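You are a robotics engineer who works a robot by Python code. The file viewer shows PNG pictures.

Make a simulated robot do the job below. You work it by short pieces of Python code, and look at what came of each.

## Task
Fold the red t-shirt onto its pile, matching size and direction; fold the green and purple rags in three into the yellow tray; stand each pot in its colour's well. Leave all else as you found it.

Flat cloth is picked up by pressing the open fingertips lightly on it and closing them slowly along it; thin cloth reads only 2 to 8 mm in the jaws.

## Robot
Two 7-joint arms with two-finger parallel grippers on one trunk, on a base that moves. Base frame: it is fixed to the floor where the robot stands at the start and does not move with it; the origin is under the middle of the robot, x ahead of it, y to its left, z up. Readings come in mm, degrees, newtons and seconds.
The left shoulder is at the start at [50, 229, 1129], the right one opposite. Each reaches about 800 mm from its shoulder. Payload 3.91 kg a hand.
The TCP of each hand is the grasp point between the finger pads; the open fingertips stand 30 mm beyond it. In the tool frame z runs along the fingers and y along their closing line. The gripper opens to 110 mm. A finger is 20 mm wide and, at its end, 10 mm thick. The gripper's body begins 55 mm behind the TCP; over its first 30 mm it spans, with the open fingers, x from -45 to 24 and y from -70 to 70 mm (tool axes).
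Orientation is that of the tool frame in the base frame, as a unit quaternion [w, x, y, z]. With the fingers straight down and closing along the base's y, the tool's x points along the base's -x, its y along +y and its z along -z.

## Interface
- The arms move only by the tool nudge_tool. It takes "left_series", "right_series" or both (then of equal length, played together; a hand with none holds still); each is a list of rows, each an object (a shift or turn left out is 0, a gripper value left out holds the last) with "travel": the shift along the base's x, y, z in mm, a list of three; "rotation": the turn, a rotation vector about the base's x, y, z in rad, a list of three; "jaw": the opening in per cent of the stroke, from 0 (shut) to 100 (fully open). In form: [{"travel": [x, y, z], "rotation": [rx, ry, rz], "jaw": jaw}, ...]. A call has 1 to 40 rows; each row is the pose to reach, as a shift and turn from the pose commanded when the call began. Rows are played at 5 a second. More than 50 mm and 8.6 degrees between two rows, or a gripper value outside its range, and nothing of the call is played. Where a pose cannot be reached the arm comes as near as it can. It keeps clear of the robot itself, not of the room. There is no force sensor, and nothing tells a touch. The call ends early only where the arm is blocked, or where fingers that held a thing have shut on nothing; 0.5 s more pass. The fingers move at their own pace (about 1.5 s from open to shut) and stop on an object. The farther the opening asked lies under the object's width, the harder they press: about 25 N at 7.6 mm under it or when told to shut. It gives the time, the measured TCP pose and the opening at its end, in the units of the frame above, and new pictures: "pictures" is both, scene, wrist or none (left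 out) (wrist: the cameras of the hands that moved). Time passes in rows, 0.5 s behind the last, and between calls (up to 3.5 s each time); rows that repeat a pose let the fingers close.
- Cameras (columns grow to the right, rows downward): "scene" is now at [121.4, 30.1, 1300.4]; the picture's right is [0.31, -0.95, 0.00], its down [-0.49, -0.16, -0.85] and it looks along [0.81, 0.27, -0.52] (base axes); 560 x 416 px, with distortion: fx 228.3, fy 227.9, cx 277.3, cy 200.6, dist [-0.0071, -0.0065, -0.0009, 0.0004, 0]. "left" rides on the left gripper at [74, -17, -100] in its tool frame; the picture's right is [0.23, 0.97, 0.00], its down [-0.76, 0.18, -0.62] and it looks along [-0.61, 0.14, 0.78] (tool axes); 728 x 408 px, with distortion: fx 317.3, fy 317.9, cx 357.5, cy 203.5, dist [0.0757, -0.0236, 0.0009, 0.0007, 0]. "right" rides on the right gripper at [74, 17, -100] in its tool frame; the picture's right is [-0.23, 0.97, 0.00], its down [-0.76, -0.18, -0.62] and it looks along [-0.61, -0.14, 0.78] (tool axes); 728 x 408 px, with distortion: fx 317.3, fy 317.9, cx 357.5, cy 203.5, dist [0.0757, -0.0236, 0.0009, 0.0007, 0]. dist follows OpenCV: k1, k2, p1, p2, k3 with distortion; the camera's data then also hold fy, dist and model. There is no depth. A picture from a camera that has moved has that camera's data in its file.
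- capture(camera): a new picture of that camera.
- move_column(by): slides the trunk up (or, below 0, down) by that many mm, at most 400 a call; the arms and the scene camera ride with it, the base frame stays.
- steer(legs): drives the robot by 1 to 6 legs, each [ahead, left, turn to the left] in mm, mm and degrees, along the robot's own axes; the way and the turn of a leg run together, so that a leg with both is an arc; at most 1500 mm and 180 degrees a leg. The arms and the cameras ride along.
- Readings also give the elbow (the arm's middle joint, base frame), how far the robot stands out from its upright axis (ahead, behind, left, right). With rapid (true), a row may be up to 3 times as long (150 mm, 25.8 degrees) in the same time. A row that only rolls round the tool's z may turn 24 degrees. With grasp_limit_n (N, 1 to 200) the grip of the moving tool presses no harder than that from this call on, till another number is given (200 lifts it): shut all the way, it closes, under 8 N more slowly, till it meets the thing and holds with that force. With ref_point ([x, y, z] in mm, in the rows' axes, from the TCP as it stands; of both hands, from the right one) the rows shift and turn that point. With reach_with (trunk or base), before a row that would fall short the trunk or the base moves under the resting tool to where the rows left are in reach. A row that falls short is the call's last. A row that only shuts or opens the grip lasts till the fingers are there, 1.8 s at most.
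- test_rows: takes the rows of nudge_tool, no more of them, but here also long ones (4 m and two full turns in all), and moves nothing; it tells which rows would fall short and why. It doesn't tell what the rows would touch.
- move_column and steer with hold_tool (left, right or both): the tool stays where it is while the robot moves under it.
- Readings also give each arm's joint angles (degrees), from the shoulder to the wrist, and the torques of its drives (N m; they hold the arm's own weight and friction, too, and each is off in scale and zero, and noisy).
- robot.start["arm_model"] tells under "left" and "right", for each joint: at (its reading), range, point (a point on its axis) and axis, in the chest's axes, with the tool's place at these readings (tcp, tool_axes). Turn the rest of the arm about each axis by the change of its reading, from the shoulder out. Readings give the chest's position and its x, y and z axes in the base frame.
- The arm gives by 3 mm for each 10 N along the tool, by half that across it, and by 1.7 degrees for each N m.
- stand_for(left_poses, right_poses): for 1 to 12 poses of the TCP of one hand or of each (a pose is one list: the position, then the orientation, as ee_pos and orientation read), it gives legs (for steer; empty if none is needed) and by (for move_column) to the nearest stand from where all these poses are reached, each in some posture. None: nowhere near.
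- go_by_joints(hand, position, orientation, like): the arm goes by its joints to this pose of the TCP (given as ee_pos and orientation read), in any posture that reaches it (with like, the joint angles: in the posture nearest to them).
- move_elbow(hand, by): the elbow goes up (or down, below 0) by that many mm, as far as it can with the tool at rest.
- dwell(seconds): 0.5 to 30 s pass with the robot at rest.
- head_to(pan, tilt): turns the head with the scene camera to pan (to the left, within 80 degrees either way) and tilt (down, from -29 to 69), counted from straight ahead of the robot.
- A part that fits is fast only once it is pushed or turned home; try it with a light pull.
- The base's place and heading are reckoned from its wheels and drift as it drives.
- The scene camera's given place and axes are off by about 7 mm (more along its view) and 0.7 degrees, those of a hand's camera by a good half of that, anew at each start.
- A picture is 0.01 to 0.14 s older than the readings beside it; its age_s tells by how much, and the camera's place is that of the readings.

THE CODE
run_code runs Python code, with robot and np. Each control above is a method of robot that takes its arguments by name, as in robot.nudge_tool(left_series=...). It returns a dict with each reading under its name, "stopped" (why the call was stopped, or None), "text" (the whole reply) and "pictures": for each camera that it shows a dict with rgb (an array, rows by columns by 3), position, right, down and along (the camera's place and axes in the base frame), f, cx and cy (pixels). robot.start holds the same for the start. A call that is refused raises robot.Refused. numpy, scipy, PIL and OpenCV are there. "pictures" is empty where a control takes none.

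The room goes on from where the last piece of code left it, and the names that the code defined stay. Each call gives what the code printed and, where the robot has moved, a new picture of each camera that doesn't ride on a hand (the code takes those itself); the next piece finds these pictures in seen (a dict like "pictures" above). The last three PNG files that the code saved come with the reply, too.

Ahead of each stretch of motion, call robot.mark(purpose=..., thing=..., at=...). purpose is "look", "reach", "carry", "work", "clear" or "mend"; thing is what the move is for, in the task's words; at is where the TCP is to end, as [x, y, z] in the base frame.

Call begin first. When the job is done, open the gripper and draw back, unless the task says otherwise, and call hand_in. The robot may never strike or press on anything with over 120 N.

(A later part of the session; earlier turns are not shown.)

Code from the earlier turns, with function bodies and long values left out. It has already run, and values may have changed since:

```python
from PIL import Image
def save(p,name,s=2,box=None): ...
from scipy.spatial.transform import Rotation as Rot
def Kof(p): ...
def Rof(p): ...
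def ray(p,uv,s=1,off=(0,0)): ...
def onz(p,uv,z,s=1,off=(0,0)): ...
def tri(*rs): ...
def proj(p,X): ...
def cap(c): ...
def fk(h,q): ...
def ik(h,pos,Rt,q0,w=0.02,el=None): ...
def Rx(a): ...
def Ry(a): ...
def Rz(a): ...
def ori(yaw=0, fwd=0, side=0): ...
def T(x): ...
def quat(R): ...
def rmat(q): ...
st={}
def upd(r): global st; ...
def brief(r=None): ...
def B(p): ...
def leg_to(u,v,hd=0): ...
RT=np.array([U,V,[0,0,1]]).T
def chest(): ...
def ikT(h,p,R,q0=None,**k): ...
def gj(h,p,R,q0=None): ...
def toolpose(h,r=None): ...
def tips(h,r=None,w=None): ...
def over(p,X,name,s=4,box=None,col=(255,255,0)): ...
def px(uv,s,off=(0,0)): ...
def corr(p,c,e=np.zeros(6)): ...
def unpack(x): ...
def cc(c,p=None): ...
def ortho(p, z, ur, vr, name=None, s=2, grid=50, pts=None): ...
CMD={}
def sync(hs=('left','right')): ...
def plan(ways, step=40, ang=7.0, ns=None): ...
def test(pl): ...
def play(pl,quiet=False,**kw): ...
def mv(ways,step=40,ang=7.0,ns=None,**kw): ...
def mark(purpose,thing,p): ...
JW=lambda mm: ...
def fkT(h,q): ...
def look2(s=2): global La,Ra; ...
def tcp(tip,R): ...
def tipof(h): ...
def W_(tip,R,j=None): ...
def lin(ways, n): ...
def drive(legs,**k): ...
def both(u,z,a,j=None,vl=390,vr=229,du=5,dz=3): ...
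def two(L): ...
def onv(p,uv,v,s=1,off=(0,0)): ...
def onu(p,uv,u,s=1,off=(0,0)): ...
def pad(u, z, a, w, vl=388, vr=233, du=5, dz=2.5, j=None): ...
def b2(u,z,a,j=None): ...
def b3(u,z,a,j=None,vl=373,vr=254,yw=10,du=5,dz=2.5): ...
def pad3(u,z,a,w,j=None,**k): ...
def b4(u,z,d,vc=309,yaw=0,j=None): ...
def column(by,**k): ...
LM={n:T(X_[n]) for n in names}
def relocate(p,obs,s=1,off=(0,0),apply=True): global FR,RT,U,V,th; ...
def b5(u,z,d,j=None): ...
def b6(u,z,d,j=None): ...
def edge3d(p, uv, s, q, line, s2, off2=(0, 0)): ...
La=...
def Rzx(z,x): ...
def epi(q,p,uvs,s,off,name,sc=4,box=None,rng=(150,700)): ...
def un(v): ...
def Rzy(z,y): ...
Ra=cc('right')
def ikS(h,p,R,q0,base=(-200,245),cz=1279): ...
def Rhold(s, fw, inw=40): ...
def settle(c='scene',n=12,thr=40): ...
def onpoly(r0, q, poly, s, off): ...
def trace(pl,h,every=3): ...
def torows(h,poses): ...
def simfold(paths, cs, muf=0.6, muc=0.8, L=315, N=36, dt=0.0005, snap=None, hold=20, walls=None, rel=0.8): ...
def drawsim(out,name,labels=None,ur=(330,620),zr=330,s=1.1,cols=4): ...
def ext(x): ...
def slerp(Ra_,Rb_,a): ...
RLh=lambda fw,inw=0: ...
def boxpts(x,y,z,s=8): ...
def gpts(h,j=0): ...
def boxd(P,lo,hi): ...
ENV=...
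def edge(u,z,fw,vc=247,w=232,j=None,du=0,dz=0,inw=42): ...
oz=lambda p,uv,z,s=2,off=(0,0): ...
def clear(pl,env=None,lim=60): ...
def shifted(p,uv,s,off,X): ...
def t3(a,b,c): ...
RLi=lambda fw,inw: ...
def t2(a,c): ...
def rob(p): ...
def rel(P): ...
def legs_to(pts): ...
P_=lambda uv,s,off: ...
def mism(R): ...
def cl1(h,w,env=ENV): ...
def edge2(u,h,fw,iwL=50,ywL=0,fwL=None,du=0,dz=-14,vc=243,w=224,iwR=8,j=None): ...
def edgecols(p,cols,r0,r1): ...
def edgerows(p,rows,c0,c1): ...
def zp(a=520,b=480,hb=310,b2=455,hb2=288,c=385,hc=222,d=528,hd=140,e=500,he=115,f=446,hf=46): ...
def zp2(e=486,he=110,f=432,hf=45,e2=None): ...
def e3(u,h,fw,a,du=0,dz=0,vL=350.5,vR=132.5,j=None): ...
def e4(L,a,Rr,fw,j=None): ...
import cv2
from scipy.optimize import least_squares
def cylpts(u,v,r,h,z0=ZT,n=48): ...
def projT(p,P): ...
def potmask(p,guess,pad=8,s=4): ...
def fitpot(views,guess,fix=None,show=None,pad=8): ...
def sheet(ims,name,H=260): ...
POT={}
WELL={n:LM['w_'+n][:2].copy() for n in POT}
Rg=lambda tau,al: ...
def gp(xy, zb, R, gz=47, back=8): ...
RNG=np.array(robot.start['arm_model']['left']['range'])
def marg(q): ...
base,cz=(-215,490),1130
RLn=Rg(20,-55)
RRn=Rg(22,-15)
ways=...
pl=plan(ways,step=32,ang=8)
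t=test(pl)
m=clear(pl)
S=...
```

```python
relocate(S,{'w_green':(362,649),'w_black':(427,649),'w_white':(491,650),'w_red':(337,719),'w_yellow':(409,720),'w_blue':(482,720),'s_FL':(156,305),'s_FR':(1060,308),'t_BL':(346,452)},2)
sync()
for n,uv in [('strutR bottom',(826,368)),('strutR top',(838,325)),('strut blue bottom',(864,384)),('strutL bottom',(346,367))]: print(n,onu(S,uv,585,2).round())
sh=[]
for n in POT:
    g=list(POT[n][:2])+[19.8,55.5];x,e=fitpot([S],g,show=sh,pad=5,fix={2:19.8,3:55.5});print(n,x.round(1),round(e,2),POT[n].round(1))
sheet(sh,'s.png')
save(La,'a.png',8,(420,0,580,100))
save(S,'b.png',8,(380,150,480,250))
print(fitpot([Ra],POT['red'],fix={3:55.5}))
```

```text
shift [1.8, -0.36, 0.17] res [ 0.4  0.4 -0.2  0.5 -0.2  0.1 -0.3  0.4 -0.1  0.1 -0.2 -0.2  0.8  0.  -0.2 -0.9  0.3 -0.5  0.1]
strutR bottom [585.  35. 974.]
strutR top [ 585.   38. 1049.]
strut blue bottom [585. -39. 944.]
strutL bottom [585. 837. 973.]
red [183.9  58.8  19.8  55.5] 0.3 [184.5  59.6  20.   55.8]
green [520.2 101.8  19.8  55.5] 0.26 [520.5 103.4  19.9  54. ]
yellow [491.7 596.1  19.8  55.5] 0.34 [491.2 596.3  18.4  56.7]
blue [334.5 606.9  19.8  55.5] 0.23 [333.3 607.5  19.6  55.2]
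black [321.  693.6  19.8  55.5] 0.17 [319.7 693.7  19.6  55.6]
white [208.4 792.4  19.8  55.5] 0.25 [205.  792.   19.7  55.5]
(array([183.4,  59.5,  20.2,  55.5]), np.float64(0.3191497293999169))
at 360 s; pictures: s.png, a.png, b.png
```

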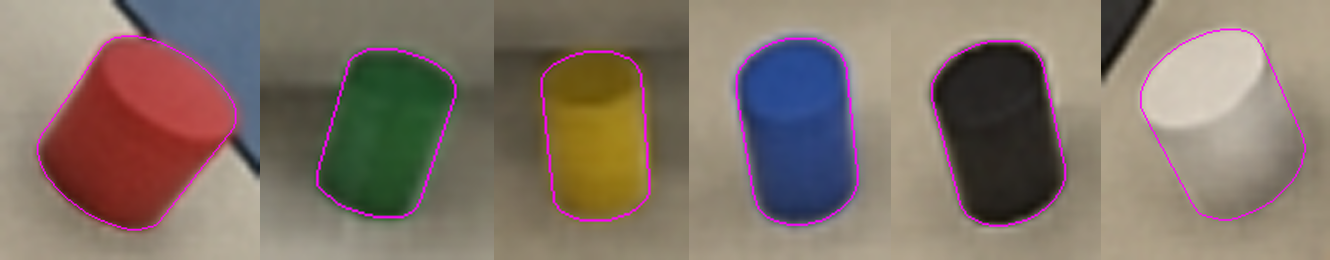

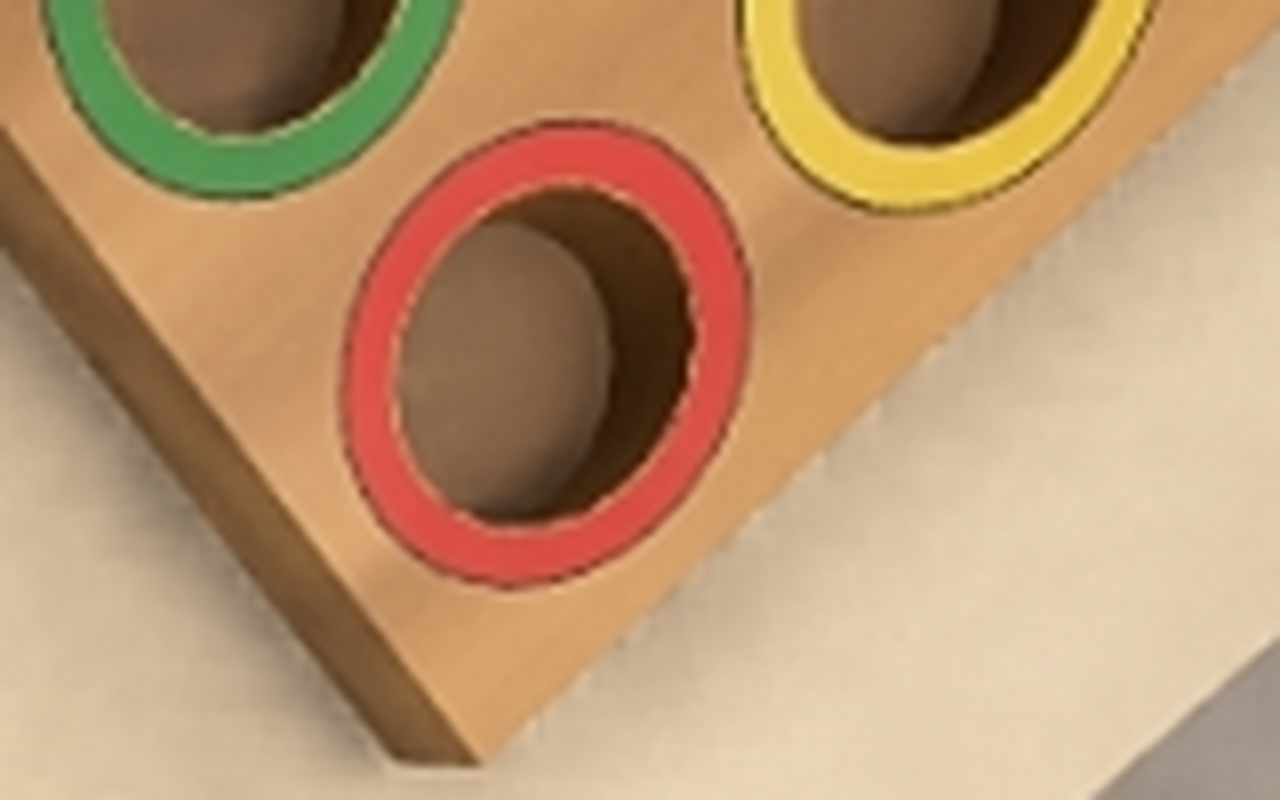

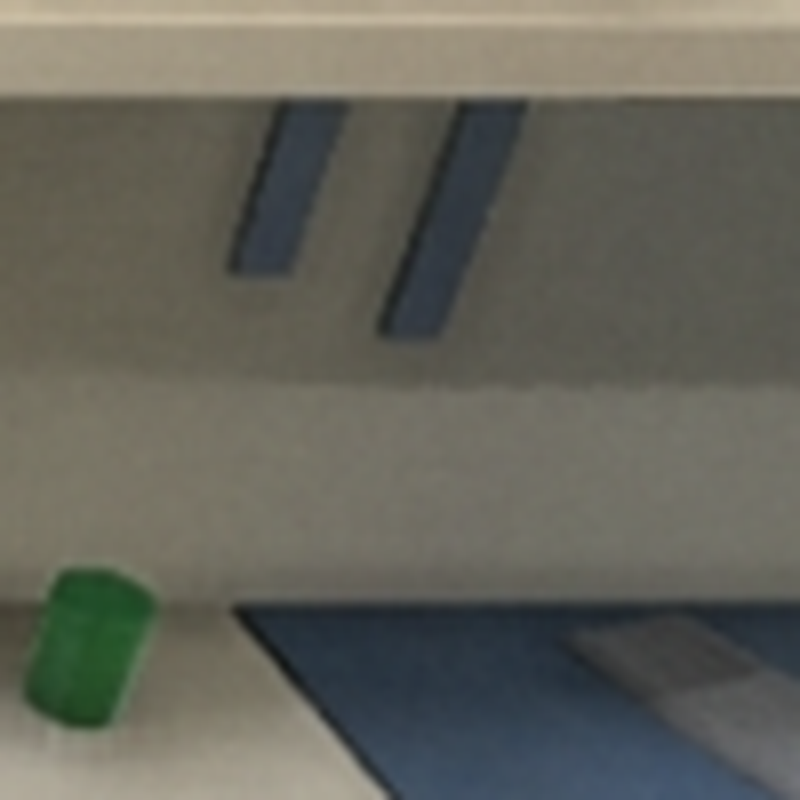

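```python
off=(420,0)
def circ(P):
    A=np.c_[2*P[:,:2],np.ones(len(P))];s=np.linalg.lstsq(A,(P[:,:2]**2).sum(1),rcond=None)[0];return np.array([s[0],s[1],np.sqrt(s[2]+s[0]**2+s[1]**2)])
inner=[(570,186),(660,230),(694,330),(660,450),(520,525),(430,480),(398,380),(450,245)]
outer=[(580,120),(700,180),(752,310),(700,490),(520,590),(390,525),(340,385),(410,200)]
bot=[(520,218),(585,265),(612,350),(595,440),(548,505)]
ci=circ(np.array([oz(La,p,835,8,off) for p in inner]));co=circ(np.array([oz(La,p,835,8,off) for p in outer]));print(ci.round(1).tolist(),co.round(1).tolist())
for z in (801,804,807,810,813,816): print(z,[round(float(np.linalg.norm(oz(La,p,z,8,off)[:2]-ci[:2])),1) for p in bot])
c=oz(La,(483,764),835,8,off);print('corner',c.round(1),[oz(La,(395,762),z,8,off).round(1) for z in(798,801,804)])
from scipy.ndimage import map_coordinates
RO=co[2]
def ringfit(p,names,zt=835.,pot=None,show=None,ro=None,freez=False):
    # outer edge of the coloured rings: dark outline searched along radial lines; returns the block's shift
    ro=ro or RO;g=p['rgb'].astype(float);x=np.zeros(3)
    a=np.radians(np.arange(0,360,10));Hh,Ww=g.shape[:2]
    for it,w in enumerate((6,3.5,2.5)):
        obs=[]
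        for n in names:
            c=WELL[n]+x[:2];rr=np.linspace(-w,w,41)
            for t in a:
                d=np.array([np.cos(t),np.sin(t)]);uv=projT(p,np.c_[c+(ro+rr)[:,None]*d,np.full(41,zt+x[2])])
                if uv.min()<2 or uv[:,0].max()>Ww-3 or uv[:,1].max()>Hh-3: continue
                if pot is not None and pot(uv).any(): continue
                col=np.array([map_coordinates(g[...,k],uv[:,::-1].T,order=1) for k in range(3)]).T
                cw=col[-1];wood=(cw[0]>cw[1]*1.12)&(cw[1]>cw[2]*1.12)&(cw[0]<cw[1]*1.7)&(cw[0]>70)
                if not wood: continue
                dd=np.linalg.norm(col-col[-3:].mean(0),axis=1)
                if dd.max()<40: continue
                i=np.nonzero(dd>0.5*dd.max())[0].max()
                if i>=39: continue
                fr=(dd[i]-0.5*dd.max())/(dd[i]-dd[i+1]);obs.append((n,uv[i]+fr*(uv[i+1]-uv[i])))
        O=[(WELL[n],ray(p,u,1)) for n,u in obs];O=[(c,T(o),RT.T@d) for c,(o,d) in O]
        C=np.array([o[0] for o in O]);Oo=np.array([o[1] for o in O]);D=np.array([o[2] for o in O])
        def f(y):
            z=zt+(y[2] if freez else 0);P=Oo+D*((z-Oo[:,2])/D[:,2])[:,None]
            return np.r_[np.linalg.norm(P[:,:2]-C-y[:2],axis=1)-ro-y[3],y[2]*0.02,y[3]*(3 if freez else 0.3)]
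        sl=least_squares(f,np.r_[x,0],loss='cauchy',f_scale=0.6);x=sl.x[:3]*[1,1,freez]
    if show:
        im=cv2.resize(p['rgb'],None,fx=2,fy=2,interpolation=cv2.INTER_CUBIC)
        for n,u in obs: cv2.circle(im,tuple(((u+0.5)*2).round().astype(int)),1,(0,255,255),-1)
        for n in WELL:
            uv=projT(p,cylpts(*(WELL[n]+x[:2]),ci[2],0,zt+x[2])[:48])
            if np.abs(uv).max()<2000: cv2.polylines(im,[((uv+0.5)*2).round().astype(np.int32)],True,(255,0,255),1)
        Image.fromarray(im).save(show)
    return sl.x.round(2),len(obs),round(float(np.median(np.abs(sl.fun[:-2]))),2)
for n in WELL:
    print(n,ringfit(S,[n])[0].tolist(),end=' ')
    if n in('red','green','yellow'): print(ringfit(La,[n])[0].tolist(),end='')
    print()
print(ringfit(La,['red','green','yellow'],show='a.png',freez=True))
print(ringfit(S,list(WELL),show='s.png',freez=True))
```

```text
[115.9, 690.5, 20.9] [115.8, 691.0, 29.0]
801 [24.2, 25.6, 25.1, 25.2, 24.0]
804 [23.4, 23.5, 24.3, 23.9, 23.0]
807 [23.0, 22.5, 22.9, 22.5, 22.9]
810 [21.3, 21.6, 20.7, 22.1, 21.9]
813 [21.1, 19.6, 19.8, 20.8, 21.1]
816 [21.0, 18.7, 18.4, 19.1, 20.2]
corner [ 79. 728. 835.] [array([ 77., 726., 798.]), array([ 78., 727., 801.]), array([ 79., 728., 804.])]
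red [1.69, 0.24, 0.0, 0.59] [2.99, 1.76, 0.0, 0.1]
green [1.66, 0.81, 0.0, 0.49] [2.17, 1.71, -0.0, 0.42]
yellow [0.4, -0.68, 0.0, 0.07] [2.71, 2.55, 0.0, 0.28]
blue [-0.02, -0.48, 0.0, 0.28] 
black [1.63, 0.52, 0.0, 0.05] 
white [1.48, 0.23, 0.0, -0.57] 
(array([ 1.8, -0.3, -5.2,  0.6]), 66, 0.13)
(array([-1.4, -1.1,  4.4, -0.1]), 213, 0.42)
at 360 s; pictures: a.png, s.png
```

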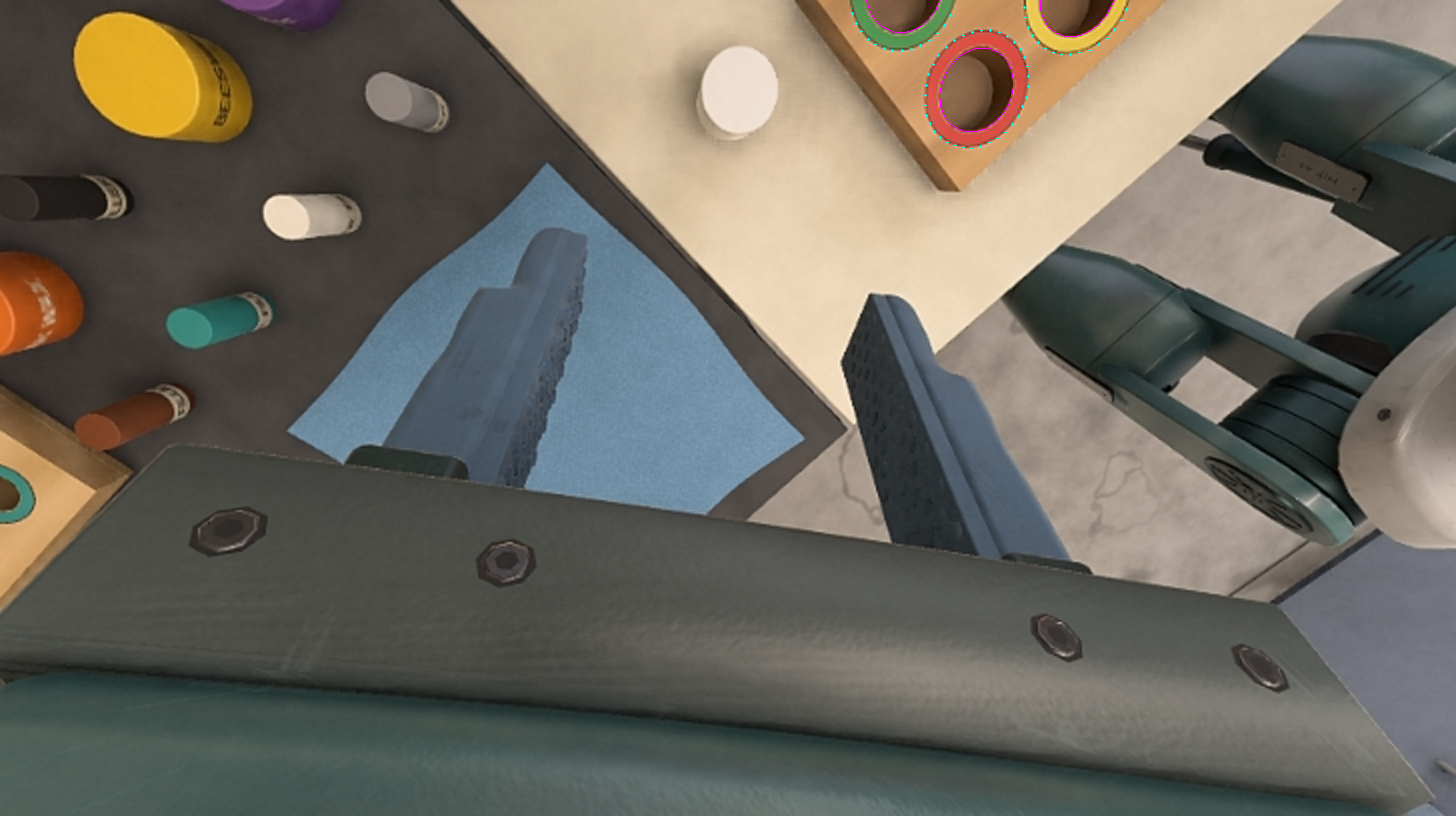

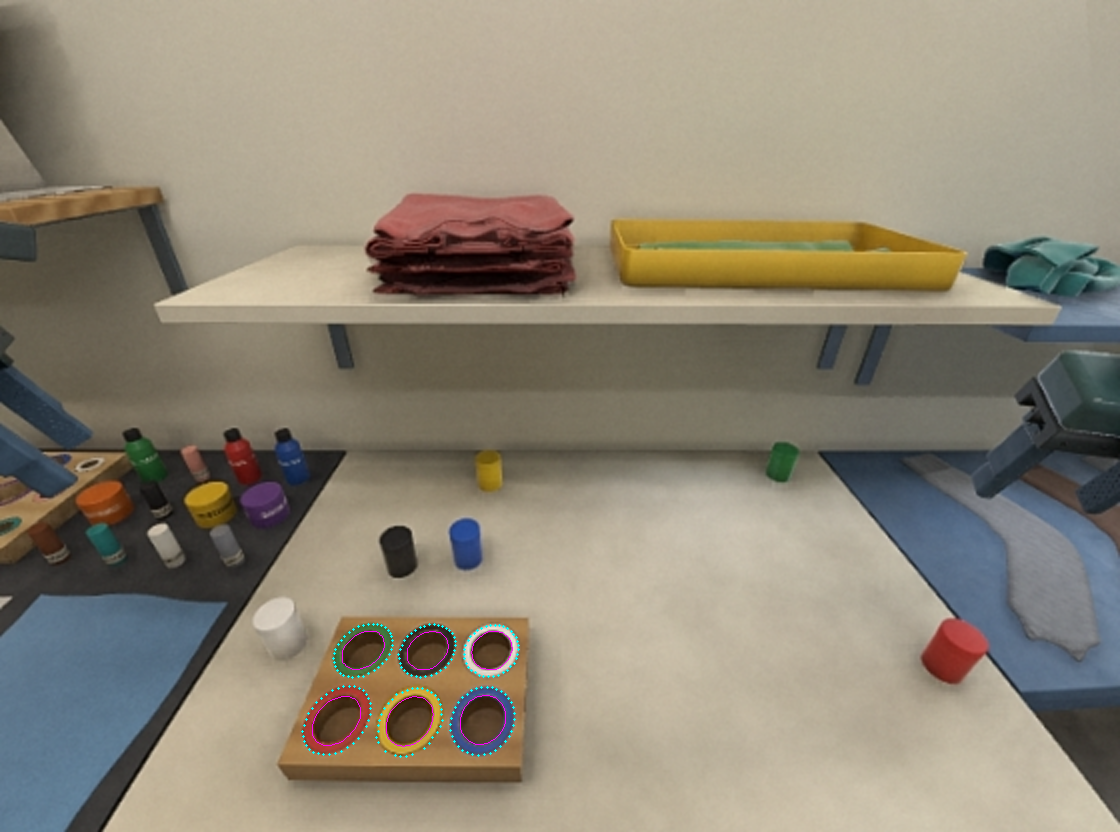

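```python
for n,xy in dict(red=(183.6,59.2),green=(520.3,102.3),yellow=(491.6,596.1),blue=(334.2,607),black=(320.7,693.6),white=(208.4,792.4)).items(): POT[n]=np.array([*xy,19.9,55.5])
PLACED=set()
def env2(skip=()):
    E={k:ENV[k] for k in('shelf','wall','shelf2')}
    E['table']=((-10,-900,700),(585,1700,801));E['block']=((76,514,801),(222,730,835));E['bottles']=((290,885,801),(585,1400,905))
    for n in POT:
        if n in skip: continue
        c,top=(WELL[n],867) if n in PLACED else (POT[n][:2],857)
        E[n]=((c[0]-18,c[1]-18,801),(c[0]+18,c[1]+18,top))
    return E
GZ=43
R=Rg(22,-15);g=gp(POT['red'],801,R,GZ)
pl=plan({'right':[(g-R[:,2]*45+[0,0,30],R,JW(60)),(g,R,JW(56))]},step=30,ns=[0,4])
t=test(pl);m=clear(pl,env2(['red']))
if 'every row' in t['text'] and m>=15:
    mark('reach','red pot',g)
    pl['right']+=[(g,R,0)]
    play(pl,grasp_limit_n=15)
    look2()
    print(fitpot([Ra],POT['red'],fix={3:55.5}))
```

```text
10 rows: every row is in reach
right {}
t 363.8 stopped None base [179.7, 253.0, 8.4] chest [177.3, 255.0, 1128.7] out [450.0, 300.0, 590.0, 600.0]
  left T [ 169.2  867.2 1110.3] w 61.7 q [119.4  81.9 -91.9 105.9 -68.5  97.1 -26.4] el [-118.5 1024.  1158.9] tq [ 9.6 -5.1  6.7 -1.1  0.2 -0.4  0.1]
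  right T [175.8  61.2 863.7] w 39.8 q [  72.2   89.2  -89.5  118.1 -116.1   60.2   51.9] el [-152.2  -48.2 1121.2] tq [ 6.9  3.2  5.7  0.5 -0.3 -0.2 -0.1]
  err {'right': array([ 0.2, -0.1, -0.7])}
(array([183.8,  59.5,  20.1,  55.5]), np.float64(0.44353837257417683))
at 364 s; pictures: scene, a.png, b.png
```

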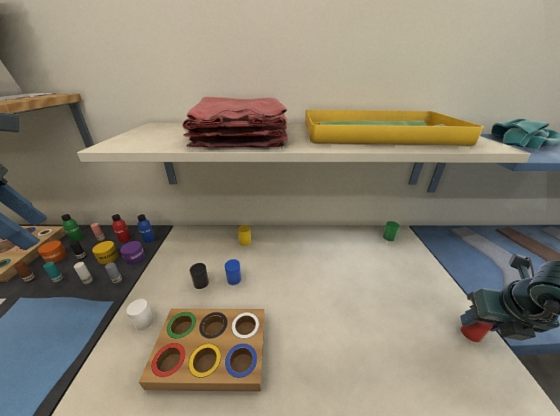

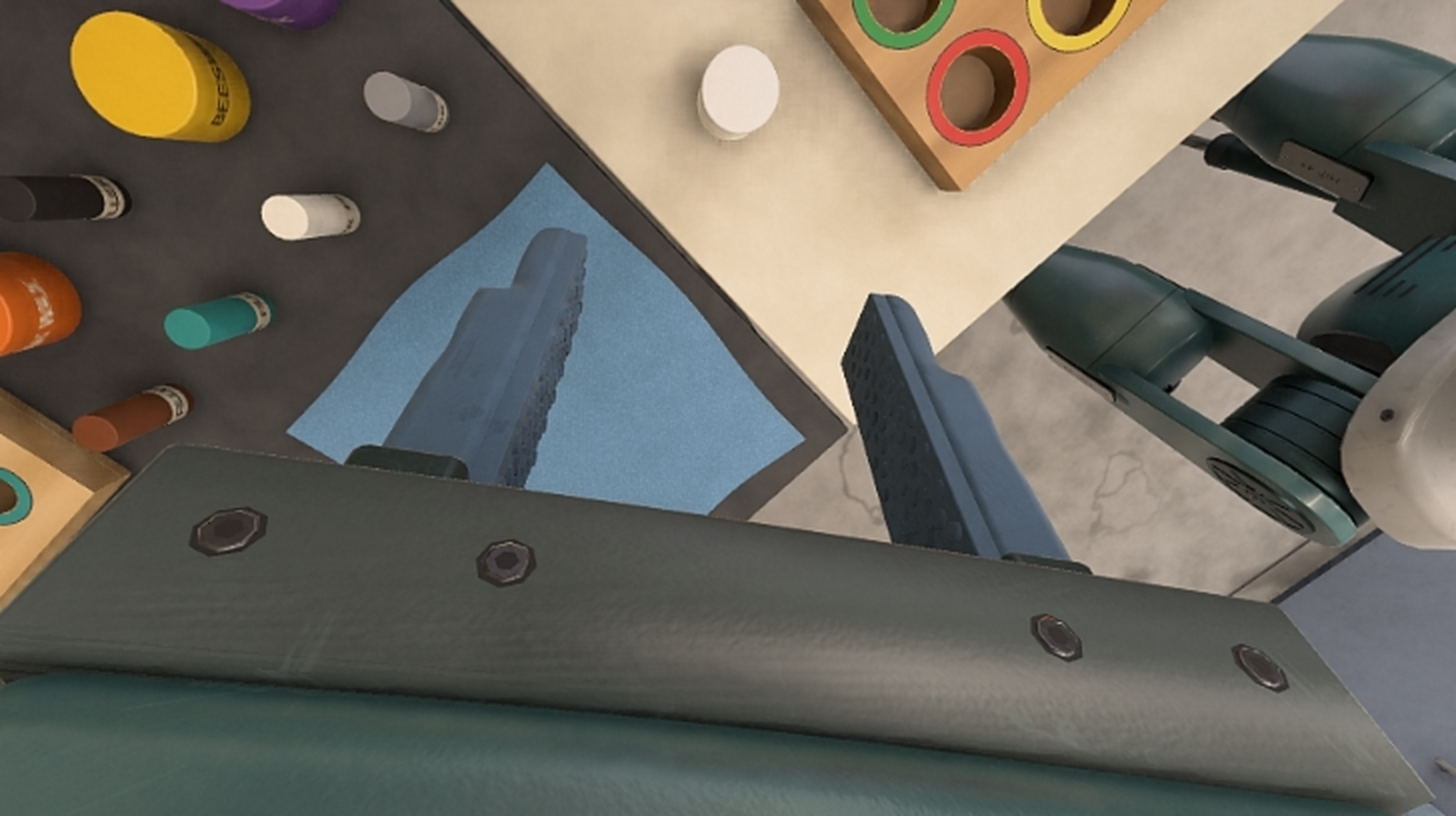

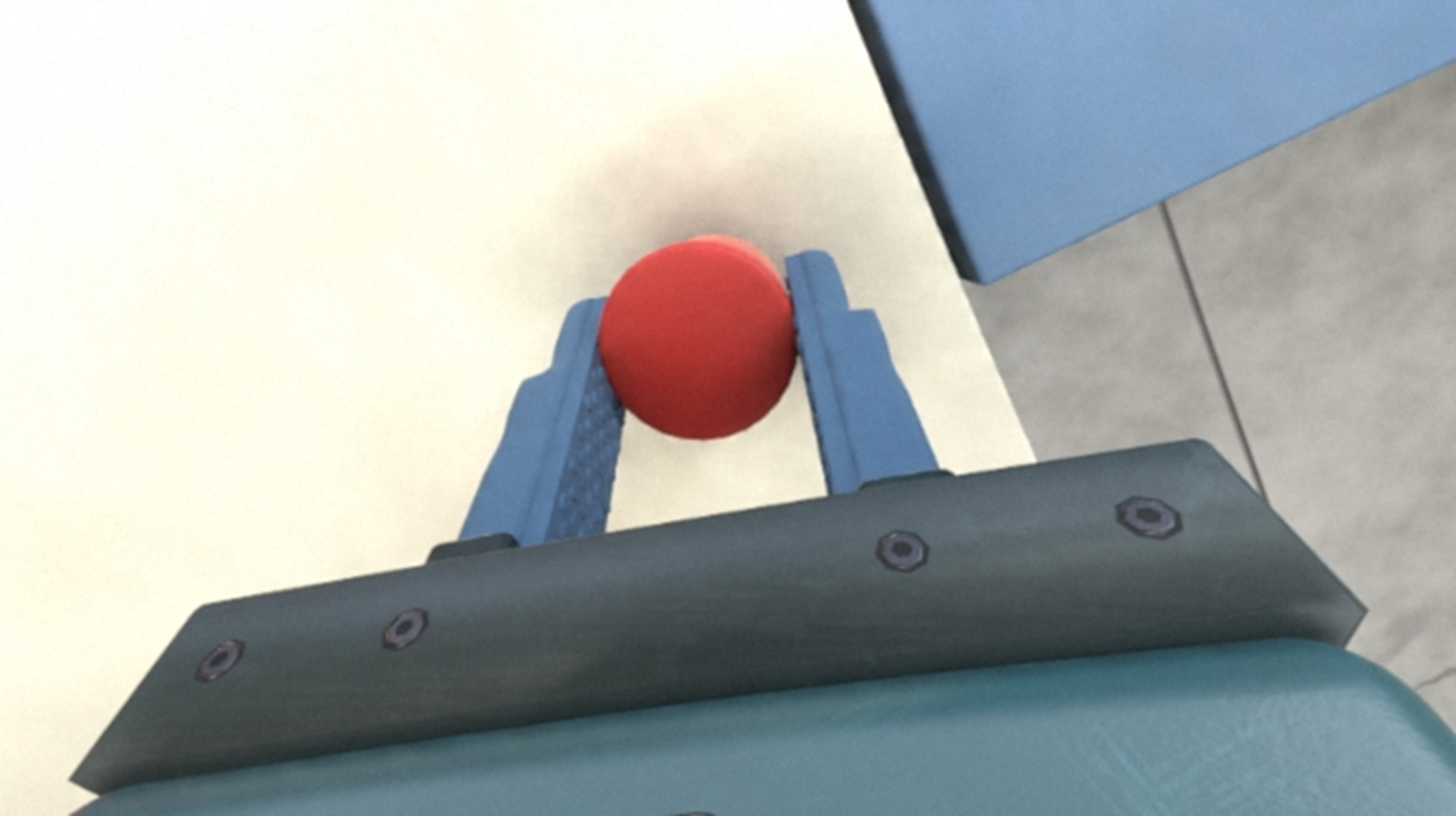

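```python
def edgepts(p,c,r,z,w,angs,n=41):
    g=cv2.GaussianBlur(p['rgb'].astype(np.float32),(0,0),0.6);out=[];Hh,Ww=g.shape[:2]
    for t in np.radians(angs):
        d=np.array([np.cos(t),np.sin(t)]);rr=np.linspace(-w,w,n);uv=projT(p,np.c_[np.array(c[:2])+(r+rr)[:,None]*d,np.full(n,z)])
        if uv.min()<2 or uv[:,0].max()>Ww-3 or uv[:,1].max()>Hh-3: continue
        col=np.array([map_coordinates(g[...,k],uv[:,::-1].T,order=3) for k in range(3)]).T
        gr=np.linalg.norm(np.gradient(col,axis=0),axis=1)/np.linalg.norm(uv[1]-uv[0]);i=int(gr.argmax())
        if i<2 or i>n-3 or gr[i]<4: continue
        a,b,c_=gr[i-1:i+2];fr=0.5*(a-c_)/(a-2*b+c_);out.append(uv[i]+fr*(uv[i+1]-uv[i-1])/2)
    return np.array(out)
def raysT(p,uvs):
    O=[ray(p,u,1) for u in uvs];return T(O[0][0]),np.array([RT.T@d for o,d in O])
def topfit(p,c0,r=20.,ws=(3.5,1.5,1.0),freez=True,angs=None):
    x=np.array(c0,float);angs=np.arange(0,360,6) if angs is None else angs
    for w in ws:
        E=edgepts(p,x,r,x[2],w,angs);o,D=raysT(p,E)
        def f(y):
            z=y[2] if freez else c0[2];P=o+D*((z-o[2])/D[:,2])[:,None];return np.r_[np.linalg.norm(P[:,:2]-y[:2],axis=1)-r,(y[2]-c0[2])*0.01]
        sl=least_squares(f,x,loss='cauchy',f_scale=0.15);x=sl.x
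    return x,E,float(np.median(np.abs(sl.fun)))
def toolpose(h):
    q=st[h+'_orientation'];return T(st[h+'_ee_pos']),RT.T@Rot.from_quat([q[1],q[2],q[3],q[0]]).as_matrix()
def overlay(p,name,curves=(),pts=(),box=None,s=4):
    box=box or (240,60,480,260);im=cv2.resize(p['rgb'][box[1]:box[3],box[0]:box[2]],None,fx=s,fy=s,interpolation=cv2.INTER_CUBIC)
    f=lambda uv:((np.array(uv)-box[:2]+0.5)*s-0.5)
    for P,colr in curves: cv2.polylines(im,[(f(projT(p,P))*8).round().astype(np.int32)],True,colr,1,cv2.LINE_AA,3)
    for u in pts: cv2.circle(im,tuple(int(k) for k in f(u).round()),1,(0,255,255),-1)
    Image.fromarray(im).save(name)
ring=lambda c,r,z: cylpts(c[0],c[1],r,0,z)[:48]
print([k for k in st if 'right' in k])
x,E,e=topfit(Ra,[183.8,59.5,856.5]);print(x.round(2).tolist(),len(E),e)
overlay(Ra,'b.png',[(ring(x,20,x[2]),(0,255,0)),(ring(x,20,x[2]-55),(0,0,255))],E,box=(280,100,420,240),s=7)
```

```text
['right_ee_pos', 'right_orientation', 'right_width', 'right_joint angles', 'right_joint torques', 'right_elbow', "right joints allow a turn about the tool's z of"]
[183.95, 58.9, 858.59] 57 0.08141600551343409
at 364 s; pictures: b.png
```

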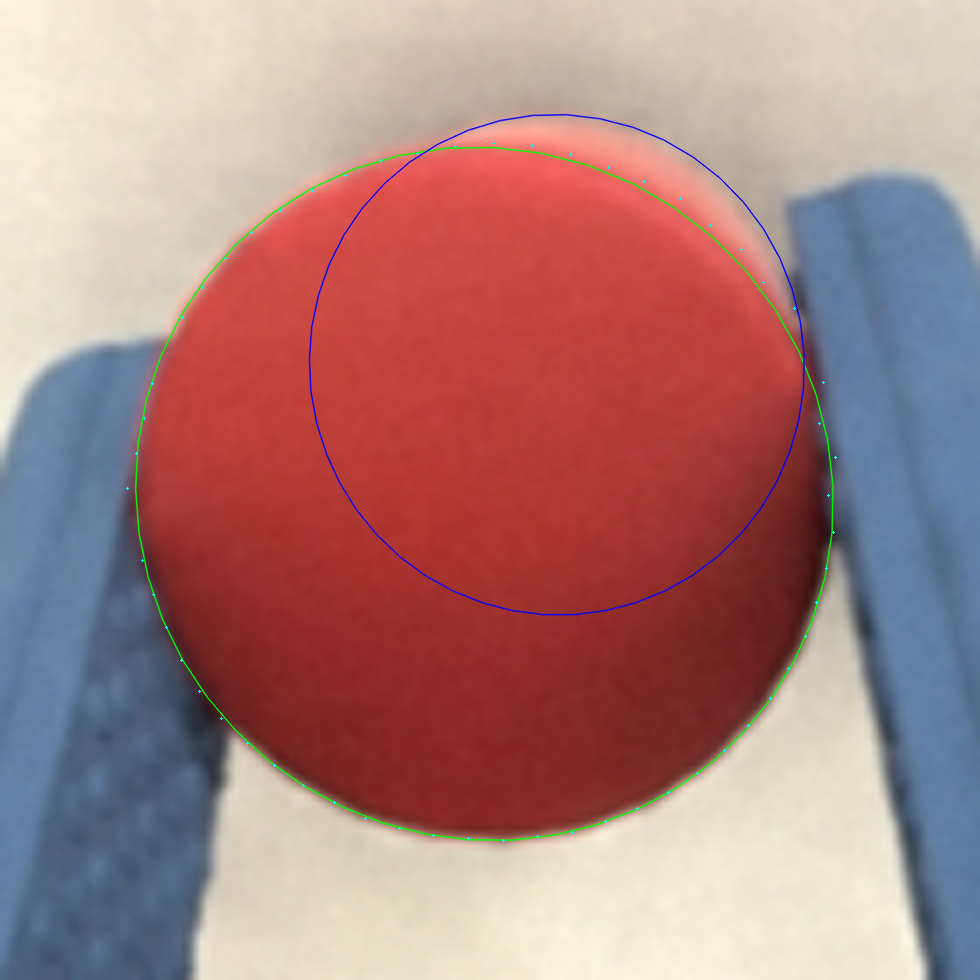

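```python
HELD={}
def note_hold(h,top):
    p,R=toolpose(h);HELD[h]=dict(top=R.T@(np.array(top)-p),ax=R.T@np.array([0,0,1.]),dz=top[2]-801)
def tcp_for(h,xy,zb,R):
    H=HELD[h];bot=H['top']-H['ax']*H['dz'];return np.array([xy[0],xy[1],zb])-R@bot
def upright(h,R):
    a=R@HELD[h]['ax'];return Rot.from_rotvec(np.cross(a,[0,0,1.])).as_matrix()@R
note_hold('right',x);print(HELD)
R0=CMD['right'][1];R1=upright('right',Rg(22,58));wl=WELL['red']+[1.5,0.5]
ws=[(tcp_for('right',(180,85),850,R0),R0,None),(tcp_for('right',(150,420),895,slerp(R0,R1,0.6)),slerp(R0,R1,0.6),None),(tcp_for('right',wl+[4,-25],868,R1),R1,None),(tcp_for('right',wl,846,R1),R1,None)]
pl=plan({'right':ws},step=42,ang=8,ns=[2,0,0,2])
t=test(pl);m=clear(pl,env2(['red']));trace(pl,'right',4)
if 'every row' in t['text'] and m>=15:
    mark('carry','red pot',tcp_for('right',wl,811,R1))
    play(pl)
    look2()
```

```text
{'right': {'top': array([6. , 0.1, 7.9]), 'ax': array([ 0.4, -0. , -0.9]), 'dz': np.float64(57.59471118771205)}}
19 rows: every row is in reach
right {}
4 [  79.   86.  -83.  129. -110.   73.   51.] 0.0 el [-137.  -46. 1123.] wr [  96.  143. 1106.]
8 [  83.   63.  -82.  137. -110.   82.   60.] 0.0 el [ -21.   -7. 1111.] wr [  85.  274. 1129.]
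12 [  85.   31.  -84.  129. -111.   86.   64.] 0.0 el [ 100.  120. 1106.] wr [  79.  419. 1133.]
16 [  84.   -0.  -88.  105. -113.   80.   53.] 0.0 el [ 132.  282. 1096.] wr [  75.  576. 1114.]
19 [  81.   -9.  -91.   95. -114.   76.   47.] 0.0 el [ 124.  326. 1082.] wr [  73.  623. 1085.]
t 368.1 stopped None base [179.7, 253.0, 8.4] chest [177.6, 255.2, 1129.4] out [450.0, 300.0, 590.0, 300.0]
  left T [ 169.2  867.2 1110.3] w 61.7 q [119.3  81.9 -92.  106.  -68.6  96.9 -26.4] el [-118.5 1023.9 1159.9] tq [ 9.1 -4.6  6.8 -1.1  0.2 -0.4  0. ]
  right T [110.2 682.6 907.9] w 39.8 q [  81.8   -8.3  -91.6   95.3 -113.8   75.1   47.8] el [ 125.9  326.5 1085.9] tq [12.4 -0.8  6.4  1.1 -0.5 -0.3 -0. ]
  err {'right': array([ 0.2, -0. , -0.8])}
at 368 s; pictures: scene, a.png, b.png
```

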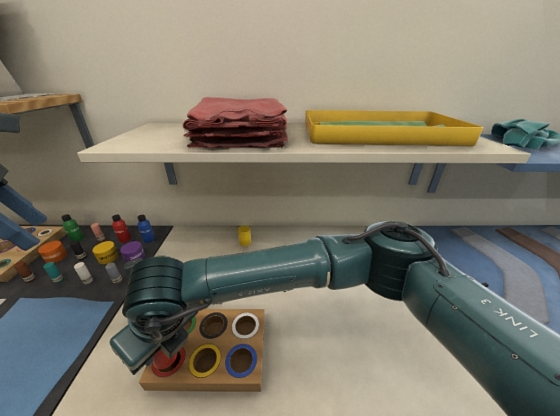

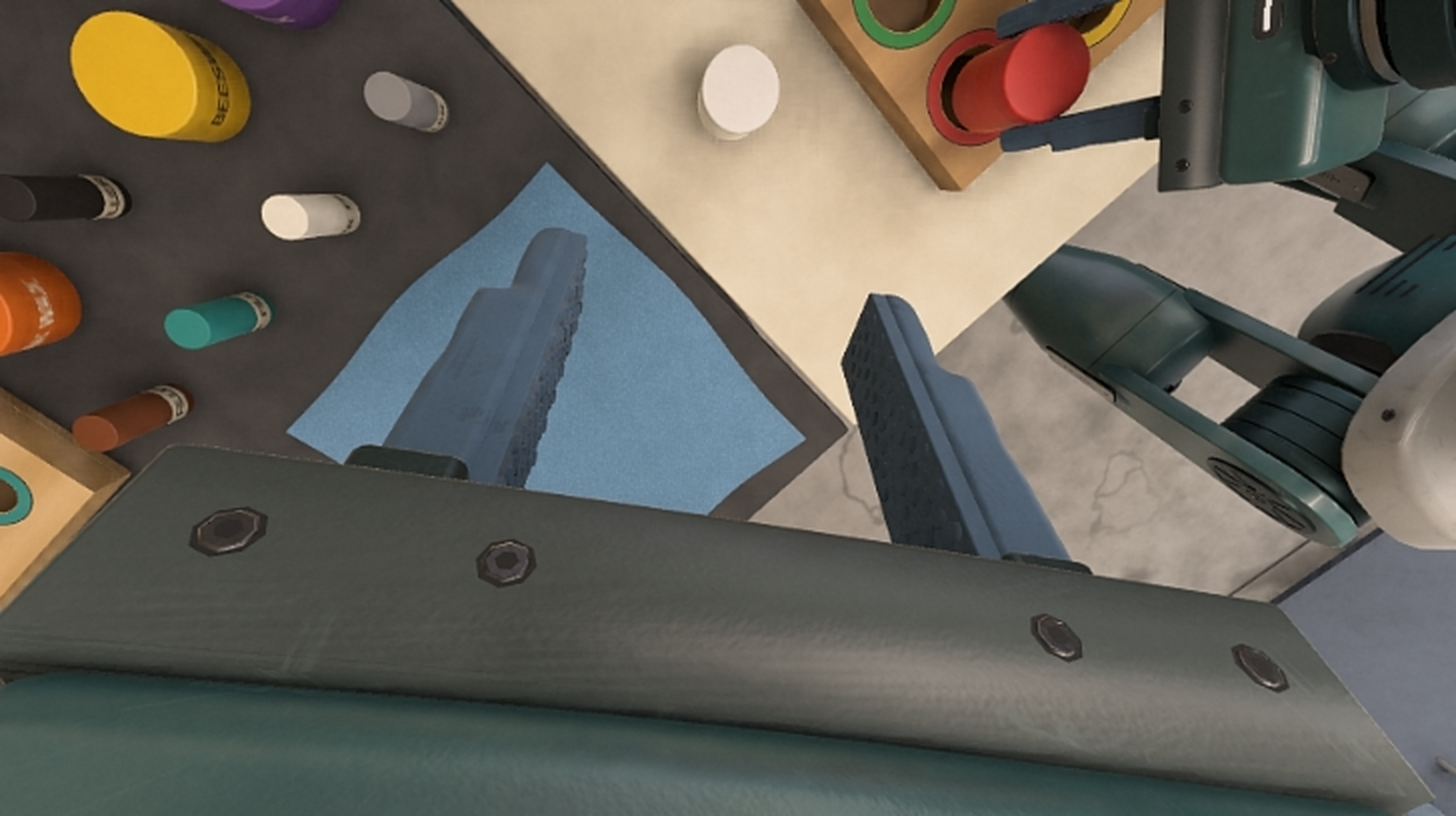

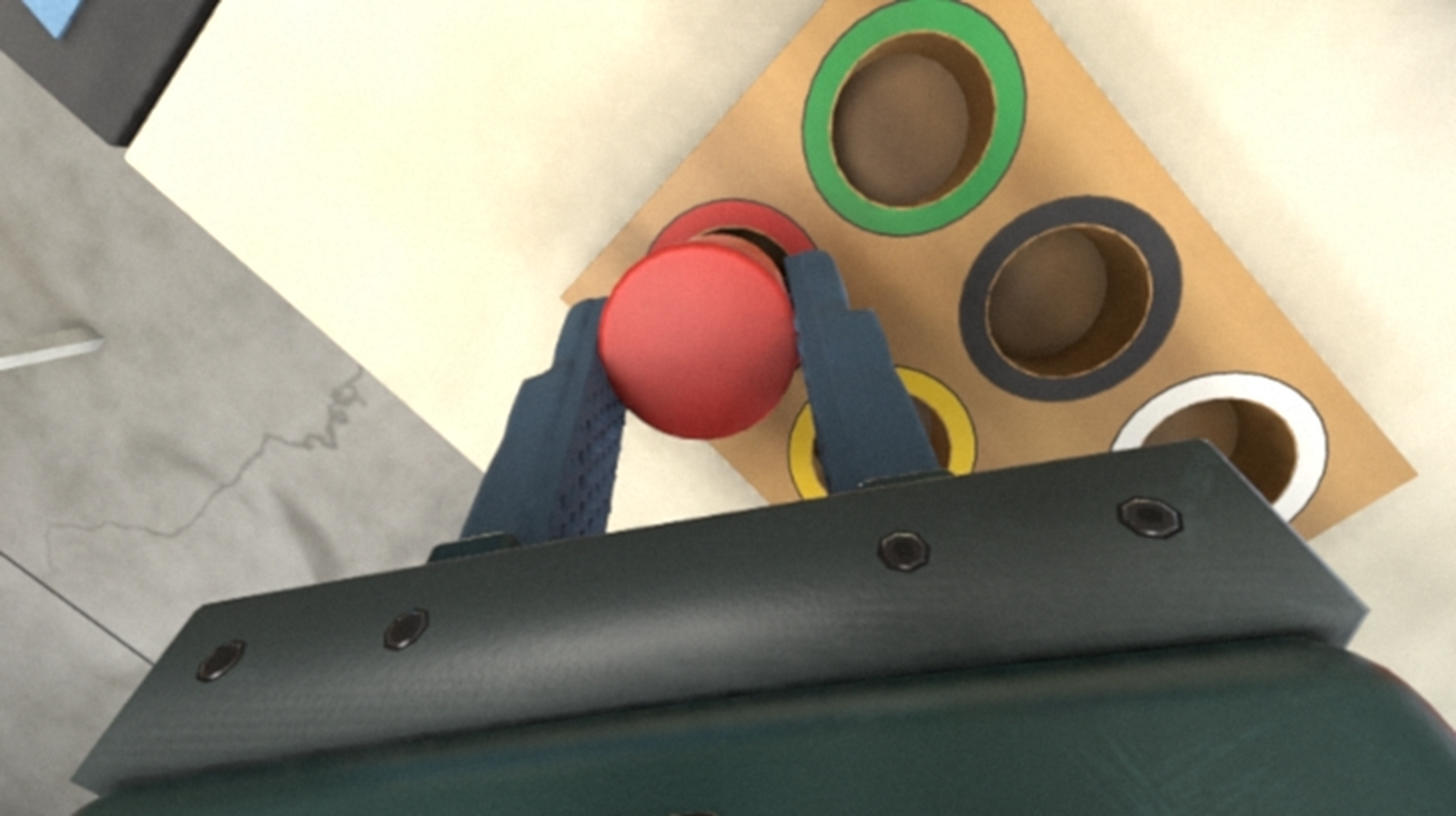

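```python
GI=dict(green=(1,1),black=(1,0),white=(1,-1),red=(0,1),yellow=(0,0),blue=(0,-1))
def ringobs(p,cen,ro,z,w,mask=None):
    g=p['rgb'].astype(float);Hh,Ww=g.shape[:2];obs=[]
    for n,c in cen.items():
        rr=np.linspace(-w,w,41)
        for t in np.radians(np.arange(0,360,6)):
            d=np.array([np.cos(t),np.sin(t)]);uv=projT(p,np.c_[c+(ro+rr)[:,None]*d,np.full(41,z)])
            if uv.min()<2 or uv[:,0].max()>Ww-3 or uv[:,1].max()>Hh-3: continue
            if mask is not None and mask[uv[:,1].round().astype(int),uv[:,0].round().astype(int)].any(): continue
            col=np.array([map_coordinates(g[...,k],uv[:,::-1].T,order=1) for k in range(3)]).T
            cw=col[-1];wood=(cw[0]>cw[1]*1.1)&(cw[1]>cw[2]*1.12)&(cw[0]<cw[1]*1.7)&(cw[0]>60)
            if not wood: continue
            ref=col[-4:].mean(0);dk=ref[0]-col[:,0]      # dark outline: the red channel drops
            ok=np.nonzero(dk>0.17*ref[0])[0]
            if not len(ok) or ok.max()>=38: continue
            i=ok.max();fr=(dk[i]-0.17*ref[0])/(dk[i]-dk[i+1]);obs.append((n,uv[i]+fr*(uv[i+1]-uv[i])))
    return obs
def gripmask(h,p,extra=()):
    m=np.zeros(p['rgb'].shape[:2],np.uint8);pp,R=toolpose(h);o=st[h+'_width']/2
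    for s in(1,-1):
        P=np.array([[x,s*y,z] for x in(-11,11) for y in(o-1,o+12) for z in(31,10)]+[[x,s*y,z] for x in(-13,13) for y in(o-1,o+19) for z in(14,-55)])
        cv2.fillConvexPoly(m,cv2.convexHull(projT(p,P@R.T+pp).round().astype(np.int32)),1)
    poly=[(30,392),(98,298),(600,214),(690,300),(728,370),(728,408),(30,408)] if h=='right' else [(0,298),(85,218),(642,297),(722,398),(722,408),(0,408)]
    cv2.fillPoly(m,[np.array(poly,np.int32)],1)
    for P in extra: cv2.fillConvexPoly(m,cv2.convexHull(projT(p,P).round().astype(np.int32)),1)
    return m
GRID=np.array([114.5,622,0.,67.5,29.3])   # yellow centre, angle, pitch, ring radius
def gridc(G): return {n:G[:2]+Rz(G[2])[:2,:2]@np.array(ij)*G[3] for n,ij in GI.items()}
def gridfit(p,mask,G0,z0=835.,free=(0,1,2,3,4),freez=False,ws=(5,2.5,2)):
    G=np.array(G0,float);z=z0;free=list(free)
    for w in ws:
        obs=ringobs(p,gridc(G),G[4],z,w,mask);o,D=raysT(p,[u for n,u in obs])
        def un_(y):
            g=G.copy();g[free]=y[:len(free)];return g,(y[-1] if freez else z0)
        def f(y):
            g,z=un_(y);C=gridc(g);P=o+D*((z-o[2])/D[:,2])[:,None];return np.linalg.norm(P[:,:2]-np.array([C[n] for n,u in obs]),axis=1)-g[4]
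        sl=least_squares(f,np.r_[G[free],[z] if freez else []],loss='cauchy',f_scale=0.3);G,z=un_(sl.x)
    res={n:(sum(k==n for k,u in obs),round(float(np.median([r for (k,u),r in zip(obs,sl.fun) if k==n])),2)) for n in GI if any(k==n for k,u in obs)}
    return G,z,obs,res
def heldpot(h,p):
    pp,R=toolpose(h);x,E,e=topfit(p,pp+R@HELD[h]['top']);ax=R@HELD[h]['ax'];return x,x-ax*55,ax,e
x,bot,ax,e=heldpot('right',Ra);pp,R=toolpose('right');print('top',x.round(2).tolist(),'pred',(pp+R@HELD['right']['top']).round(2).tolist(),'bot',bot.round(2).tolist(),ax.round(4).tolist(),e)
mk=gripmask('right',Ra,[cylpts(x[0],x[1],21,56,x[2]-55.5)])
G,z,obs,res=gridfit(Ra,mk,GRID);print(G.round(2).tolist(),res);C=gridc(G);print({n:c.round(2).tolist() for n,c in C.items()})
for n in('green','black','red','white','yellow'):
    o,D=raysT(Ra,[u for k,u in obs if k==n]);P=o+D*((835-o[2])/D[:,2])[:,None];print(n,circ(P).round(2).tolist())
for n in('green','black'):
    E=edgepts(Ra,C[n],21,835,1.5,np.arange(0,360,10));o,D=raysT(Ra,E);P=o+D*((835-o[2])/D[:,2])[:,None];print('inner',n,circ(P).round(2).tolist())
overlay(Ra,'b.png',[(ring(x,20,x[2]),(0,255,0)),(ring(bot,20,bot[2]),(0,0,255))]+[(ring(c,21,835),(255,0,255)) for c in C.values()],[u for n,u in obs],box=(270,0,680,270),s=3)
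print('cam',T(Ra['position']).round(1))
```

```text
top [114.3, 689.6, 902.68] pred [114.76, 689.74, 902.77] bot [114.1, 689.56, 847.68] [0.0037, 0.0008, 1.0] 0.1076190931801051
[116.71, 620.09, 0.51, 67.26, 29.31] {'green': (50, -0.02), 'black': (60, 0.01), 'white': (33, 0.05), 'red': (18, -0.06), 'yellow': (8, -0.04)}
{'green': [183.36, 687.94], 'black': [183.96, 620.69], 'white': [184.57, 553.44], 'red': [116.11, 687.34], 'yellow': [116.71, 620.09], 'blue': [117.31, 552.83]}
green [183.41, 687.96, 29.3]
black [183.93, 620.71, 29.32]
red [116.1, 687.3, 29.29]
white [184.36, 553.34, 29.5]
yellow [115.44, 621.47, 27.48]
inner green [183.38, 687.91, 20.91]
inner black [184.13, 621.16, 21.14]
cam [ 142.6  698.4 1027.1]
at 368 s; pictures: b.png
```

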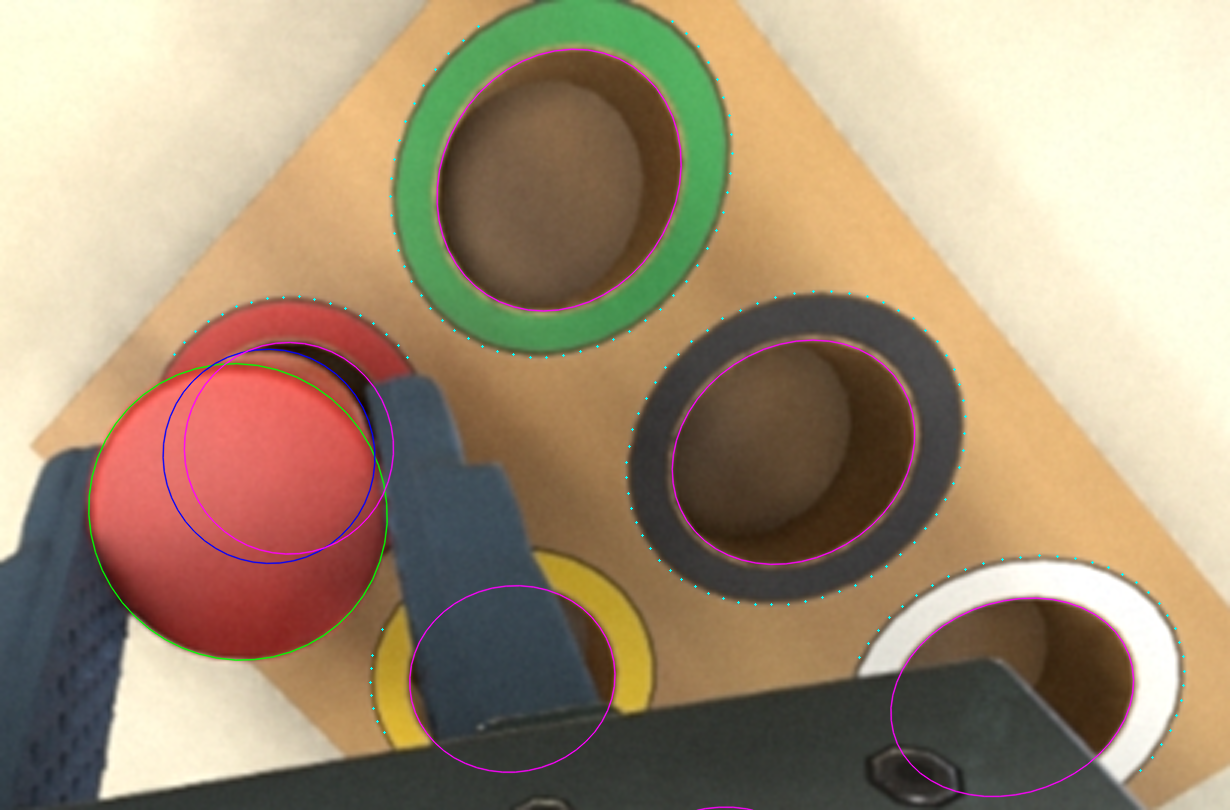

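```python
GRID=G.copy()
def align(h,n,show=True,free=(0,1,2),freez=True):
    p=cc(h);x,bot,ax,e=heldpot(h,p)
    ex=[cylpts(x[0],x[1],21,57,x[2]-56)]+[cylpts(*gridc(GRID)[k],22.5,33,835) for k in PLACED]
    mk=gripmask(h,p,ex);G,z,obs,res=gridfit(p,mk,GRID,free=free,freez=freez);C=gridc(G)
    mid=x-ax*45;d=C[n]-mid[:2]
    print('pot bottom',bot.round(2).tolist(),'axis',ax[:2].round(4).tolist(),'e',round(e,2),'| well',C[n].round(2).tolist(),'z',round(z,2),'ang',round(G[2],2),res,'| corr',d.round(2).tolist(),'gap',round(bot[2]-z,1))
    if show: overlay(p,'b.png' if h=='right' else 'a.png',[(ring(x,20,x[2]),(0,255,0)),(ring(bot,20,bot[2]),(0,0,255))]+[(ring(c,21,z),(255,0,255)) for c in C.values()],[u for k,u in obs],box=(120,0,620,280),s=3)
    return d,bot[2]-z
def shift(h,ds,ns,j=None):
    p,R,j0=CMD[h];return lin({h:[(p+np.array(d,float),R,j) for d in ds]},ns)
d,gap=align('right','red',show=False)
pl=shift('right',[[d[0],d[1],-(gap-3.5)]],[3])
play(pl)
d,gap=align('right','red')
```

```text
pot bottom [114.18, 689.58, 847.84] axis [0.0037, 0.0008] e 0.08 | well [116.11, 687.33] z 835.0 ang 0.51 {'green': (50, -0.02), 'black': (60, 0.02), 'white': (33, 0.05), 'red': (18, -0.05), 'yellow': (8, -0.08)} | corr [1.9, -2.25] gap 12.8
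t 369.0 stopped None base [179.7, 253.0, 8.4] chest [177.6, 255.2, 1129.4] out [450.0, 300.0, 590.0, 300.0]
  left T [ 169.2  867.2 1110.2] w 61.7 q [119.3  82.  -92.  106.  -68.6  96.9 -26.4] el [-119.4 1023.9 1159.9] tq [ 9.7 -5.   6.8 -1.1  0.2 -0.3  0.1]
  right T [112.1 680.6 898.1] w 39.8 q [  80.9   -7.9  -92.6   95.1 -114.7   74.3   47.6] el [ 125.5  323.4 1081. ] tq [12.8 -0.8  6.3  0.9 -0.4 -0.3 -0.1]
  err {'right': array([ 0.3,  0.2, -1.3])}
pot bottom [116.31, 687.52, 838.18] axis [0.0042, 0.0006] e 0.09 | well [116.57, 687.22] z 834.17 ang 0.52 {'green': (47, -0.05), 'black': (60, -0.0), 'white': (31, 0.02), 'red': (19, -0.05), 'yellow': (9, 0.01)} | corr [0.22, -0.31] gap 4.0
at 369 s; pictures: scene, b.png
```

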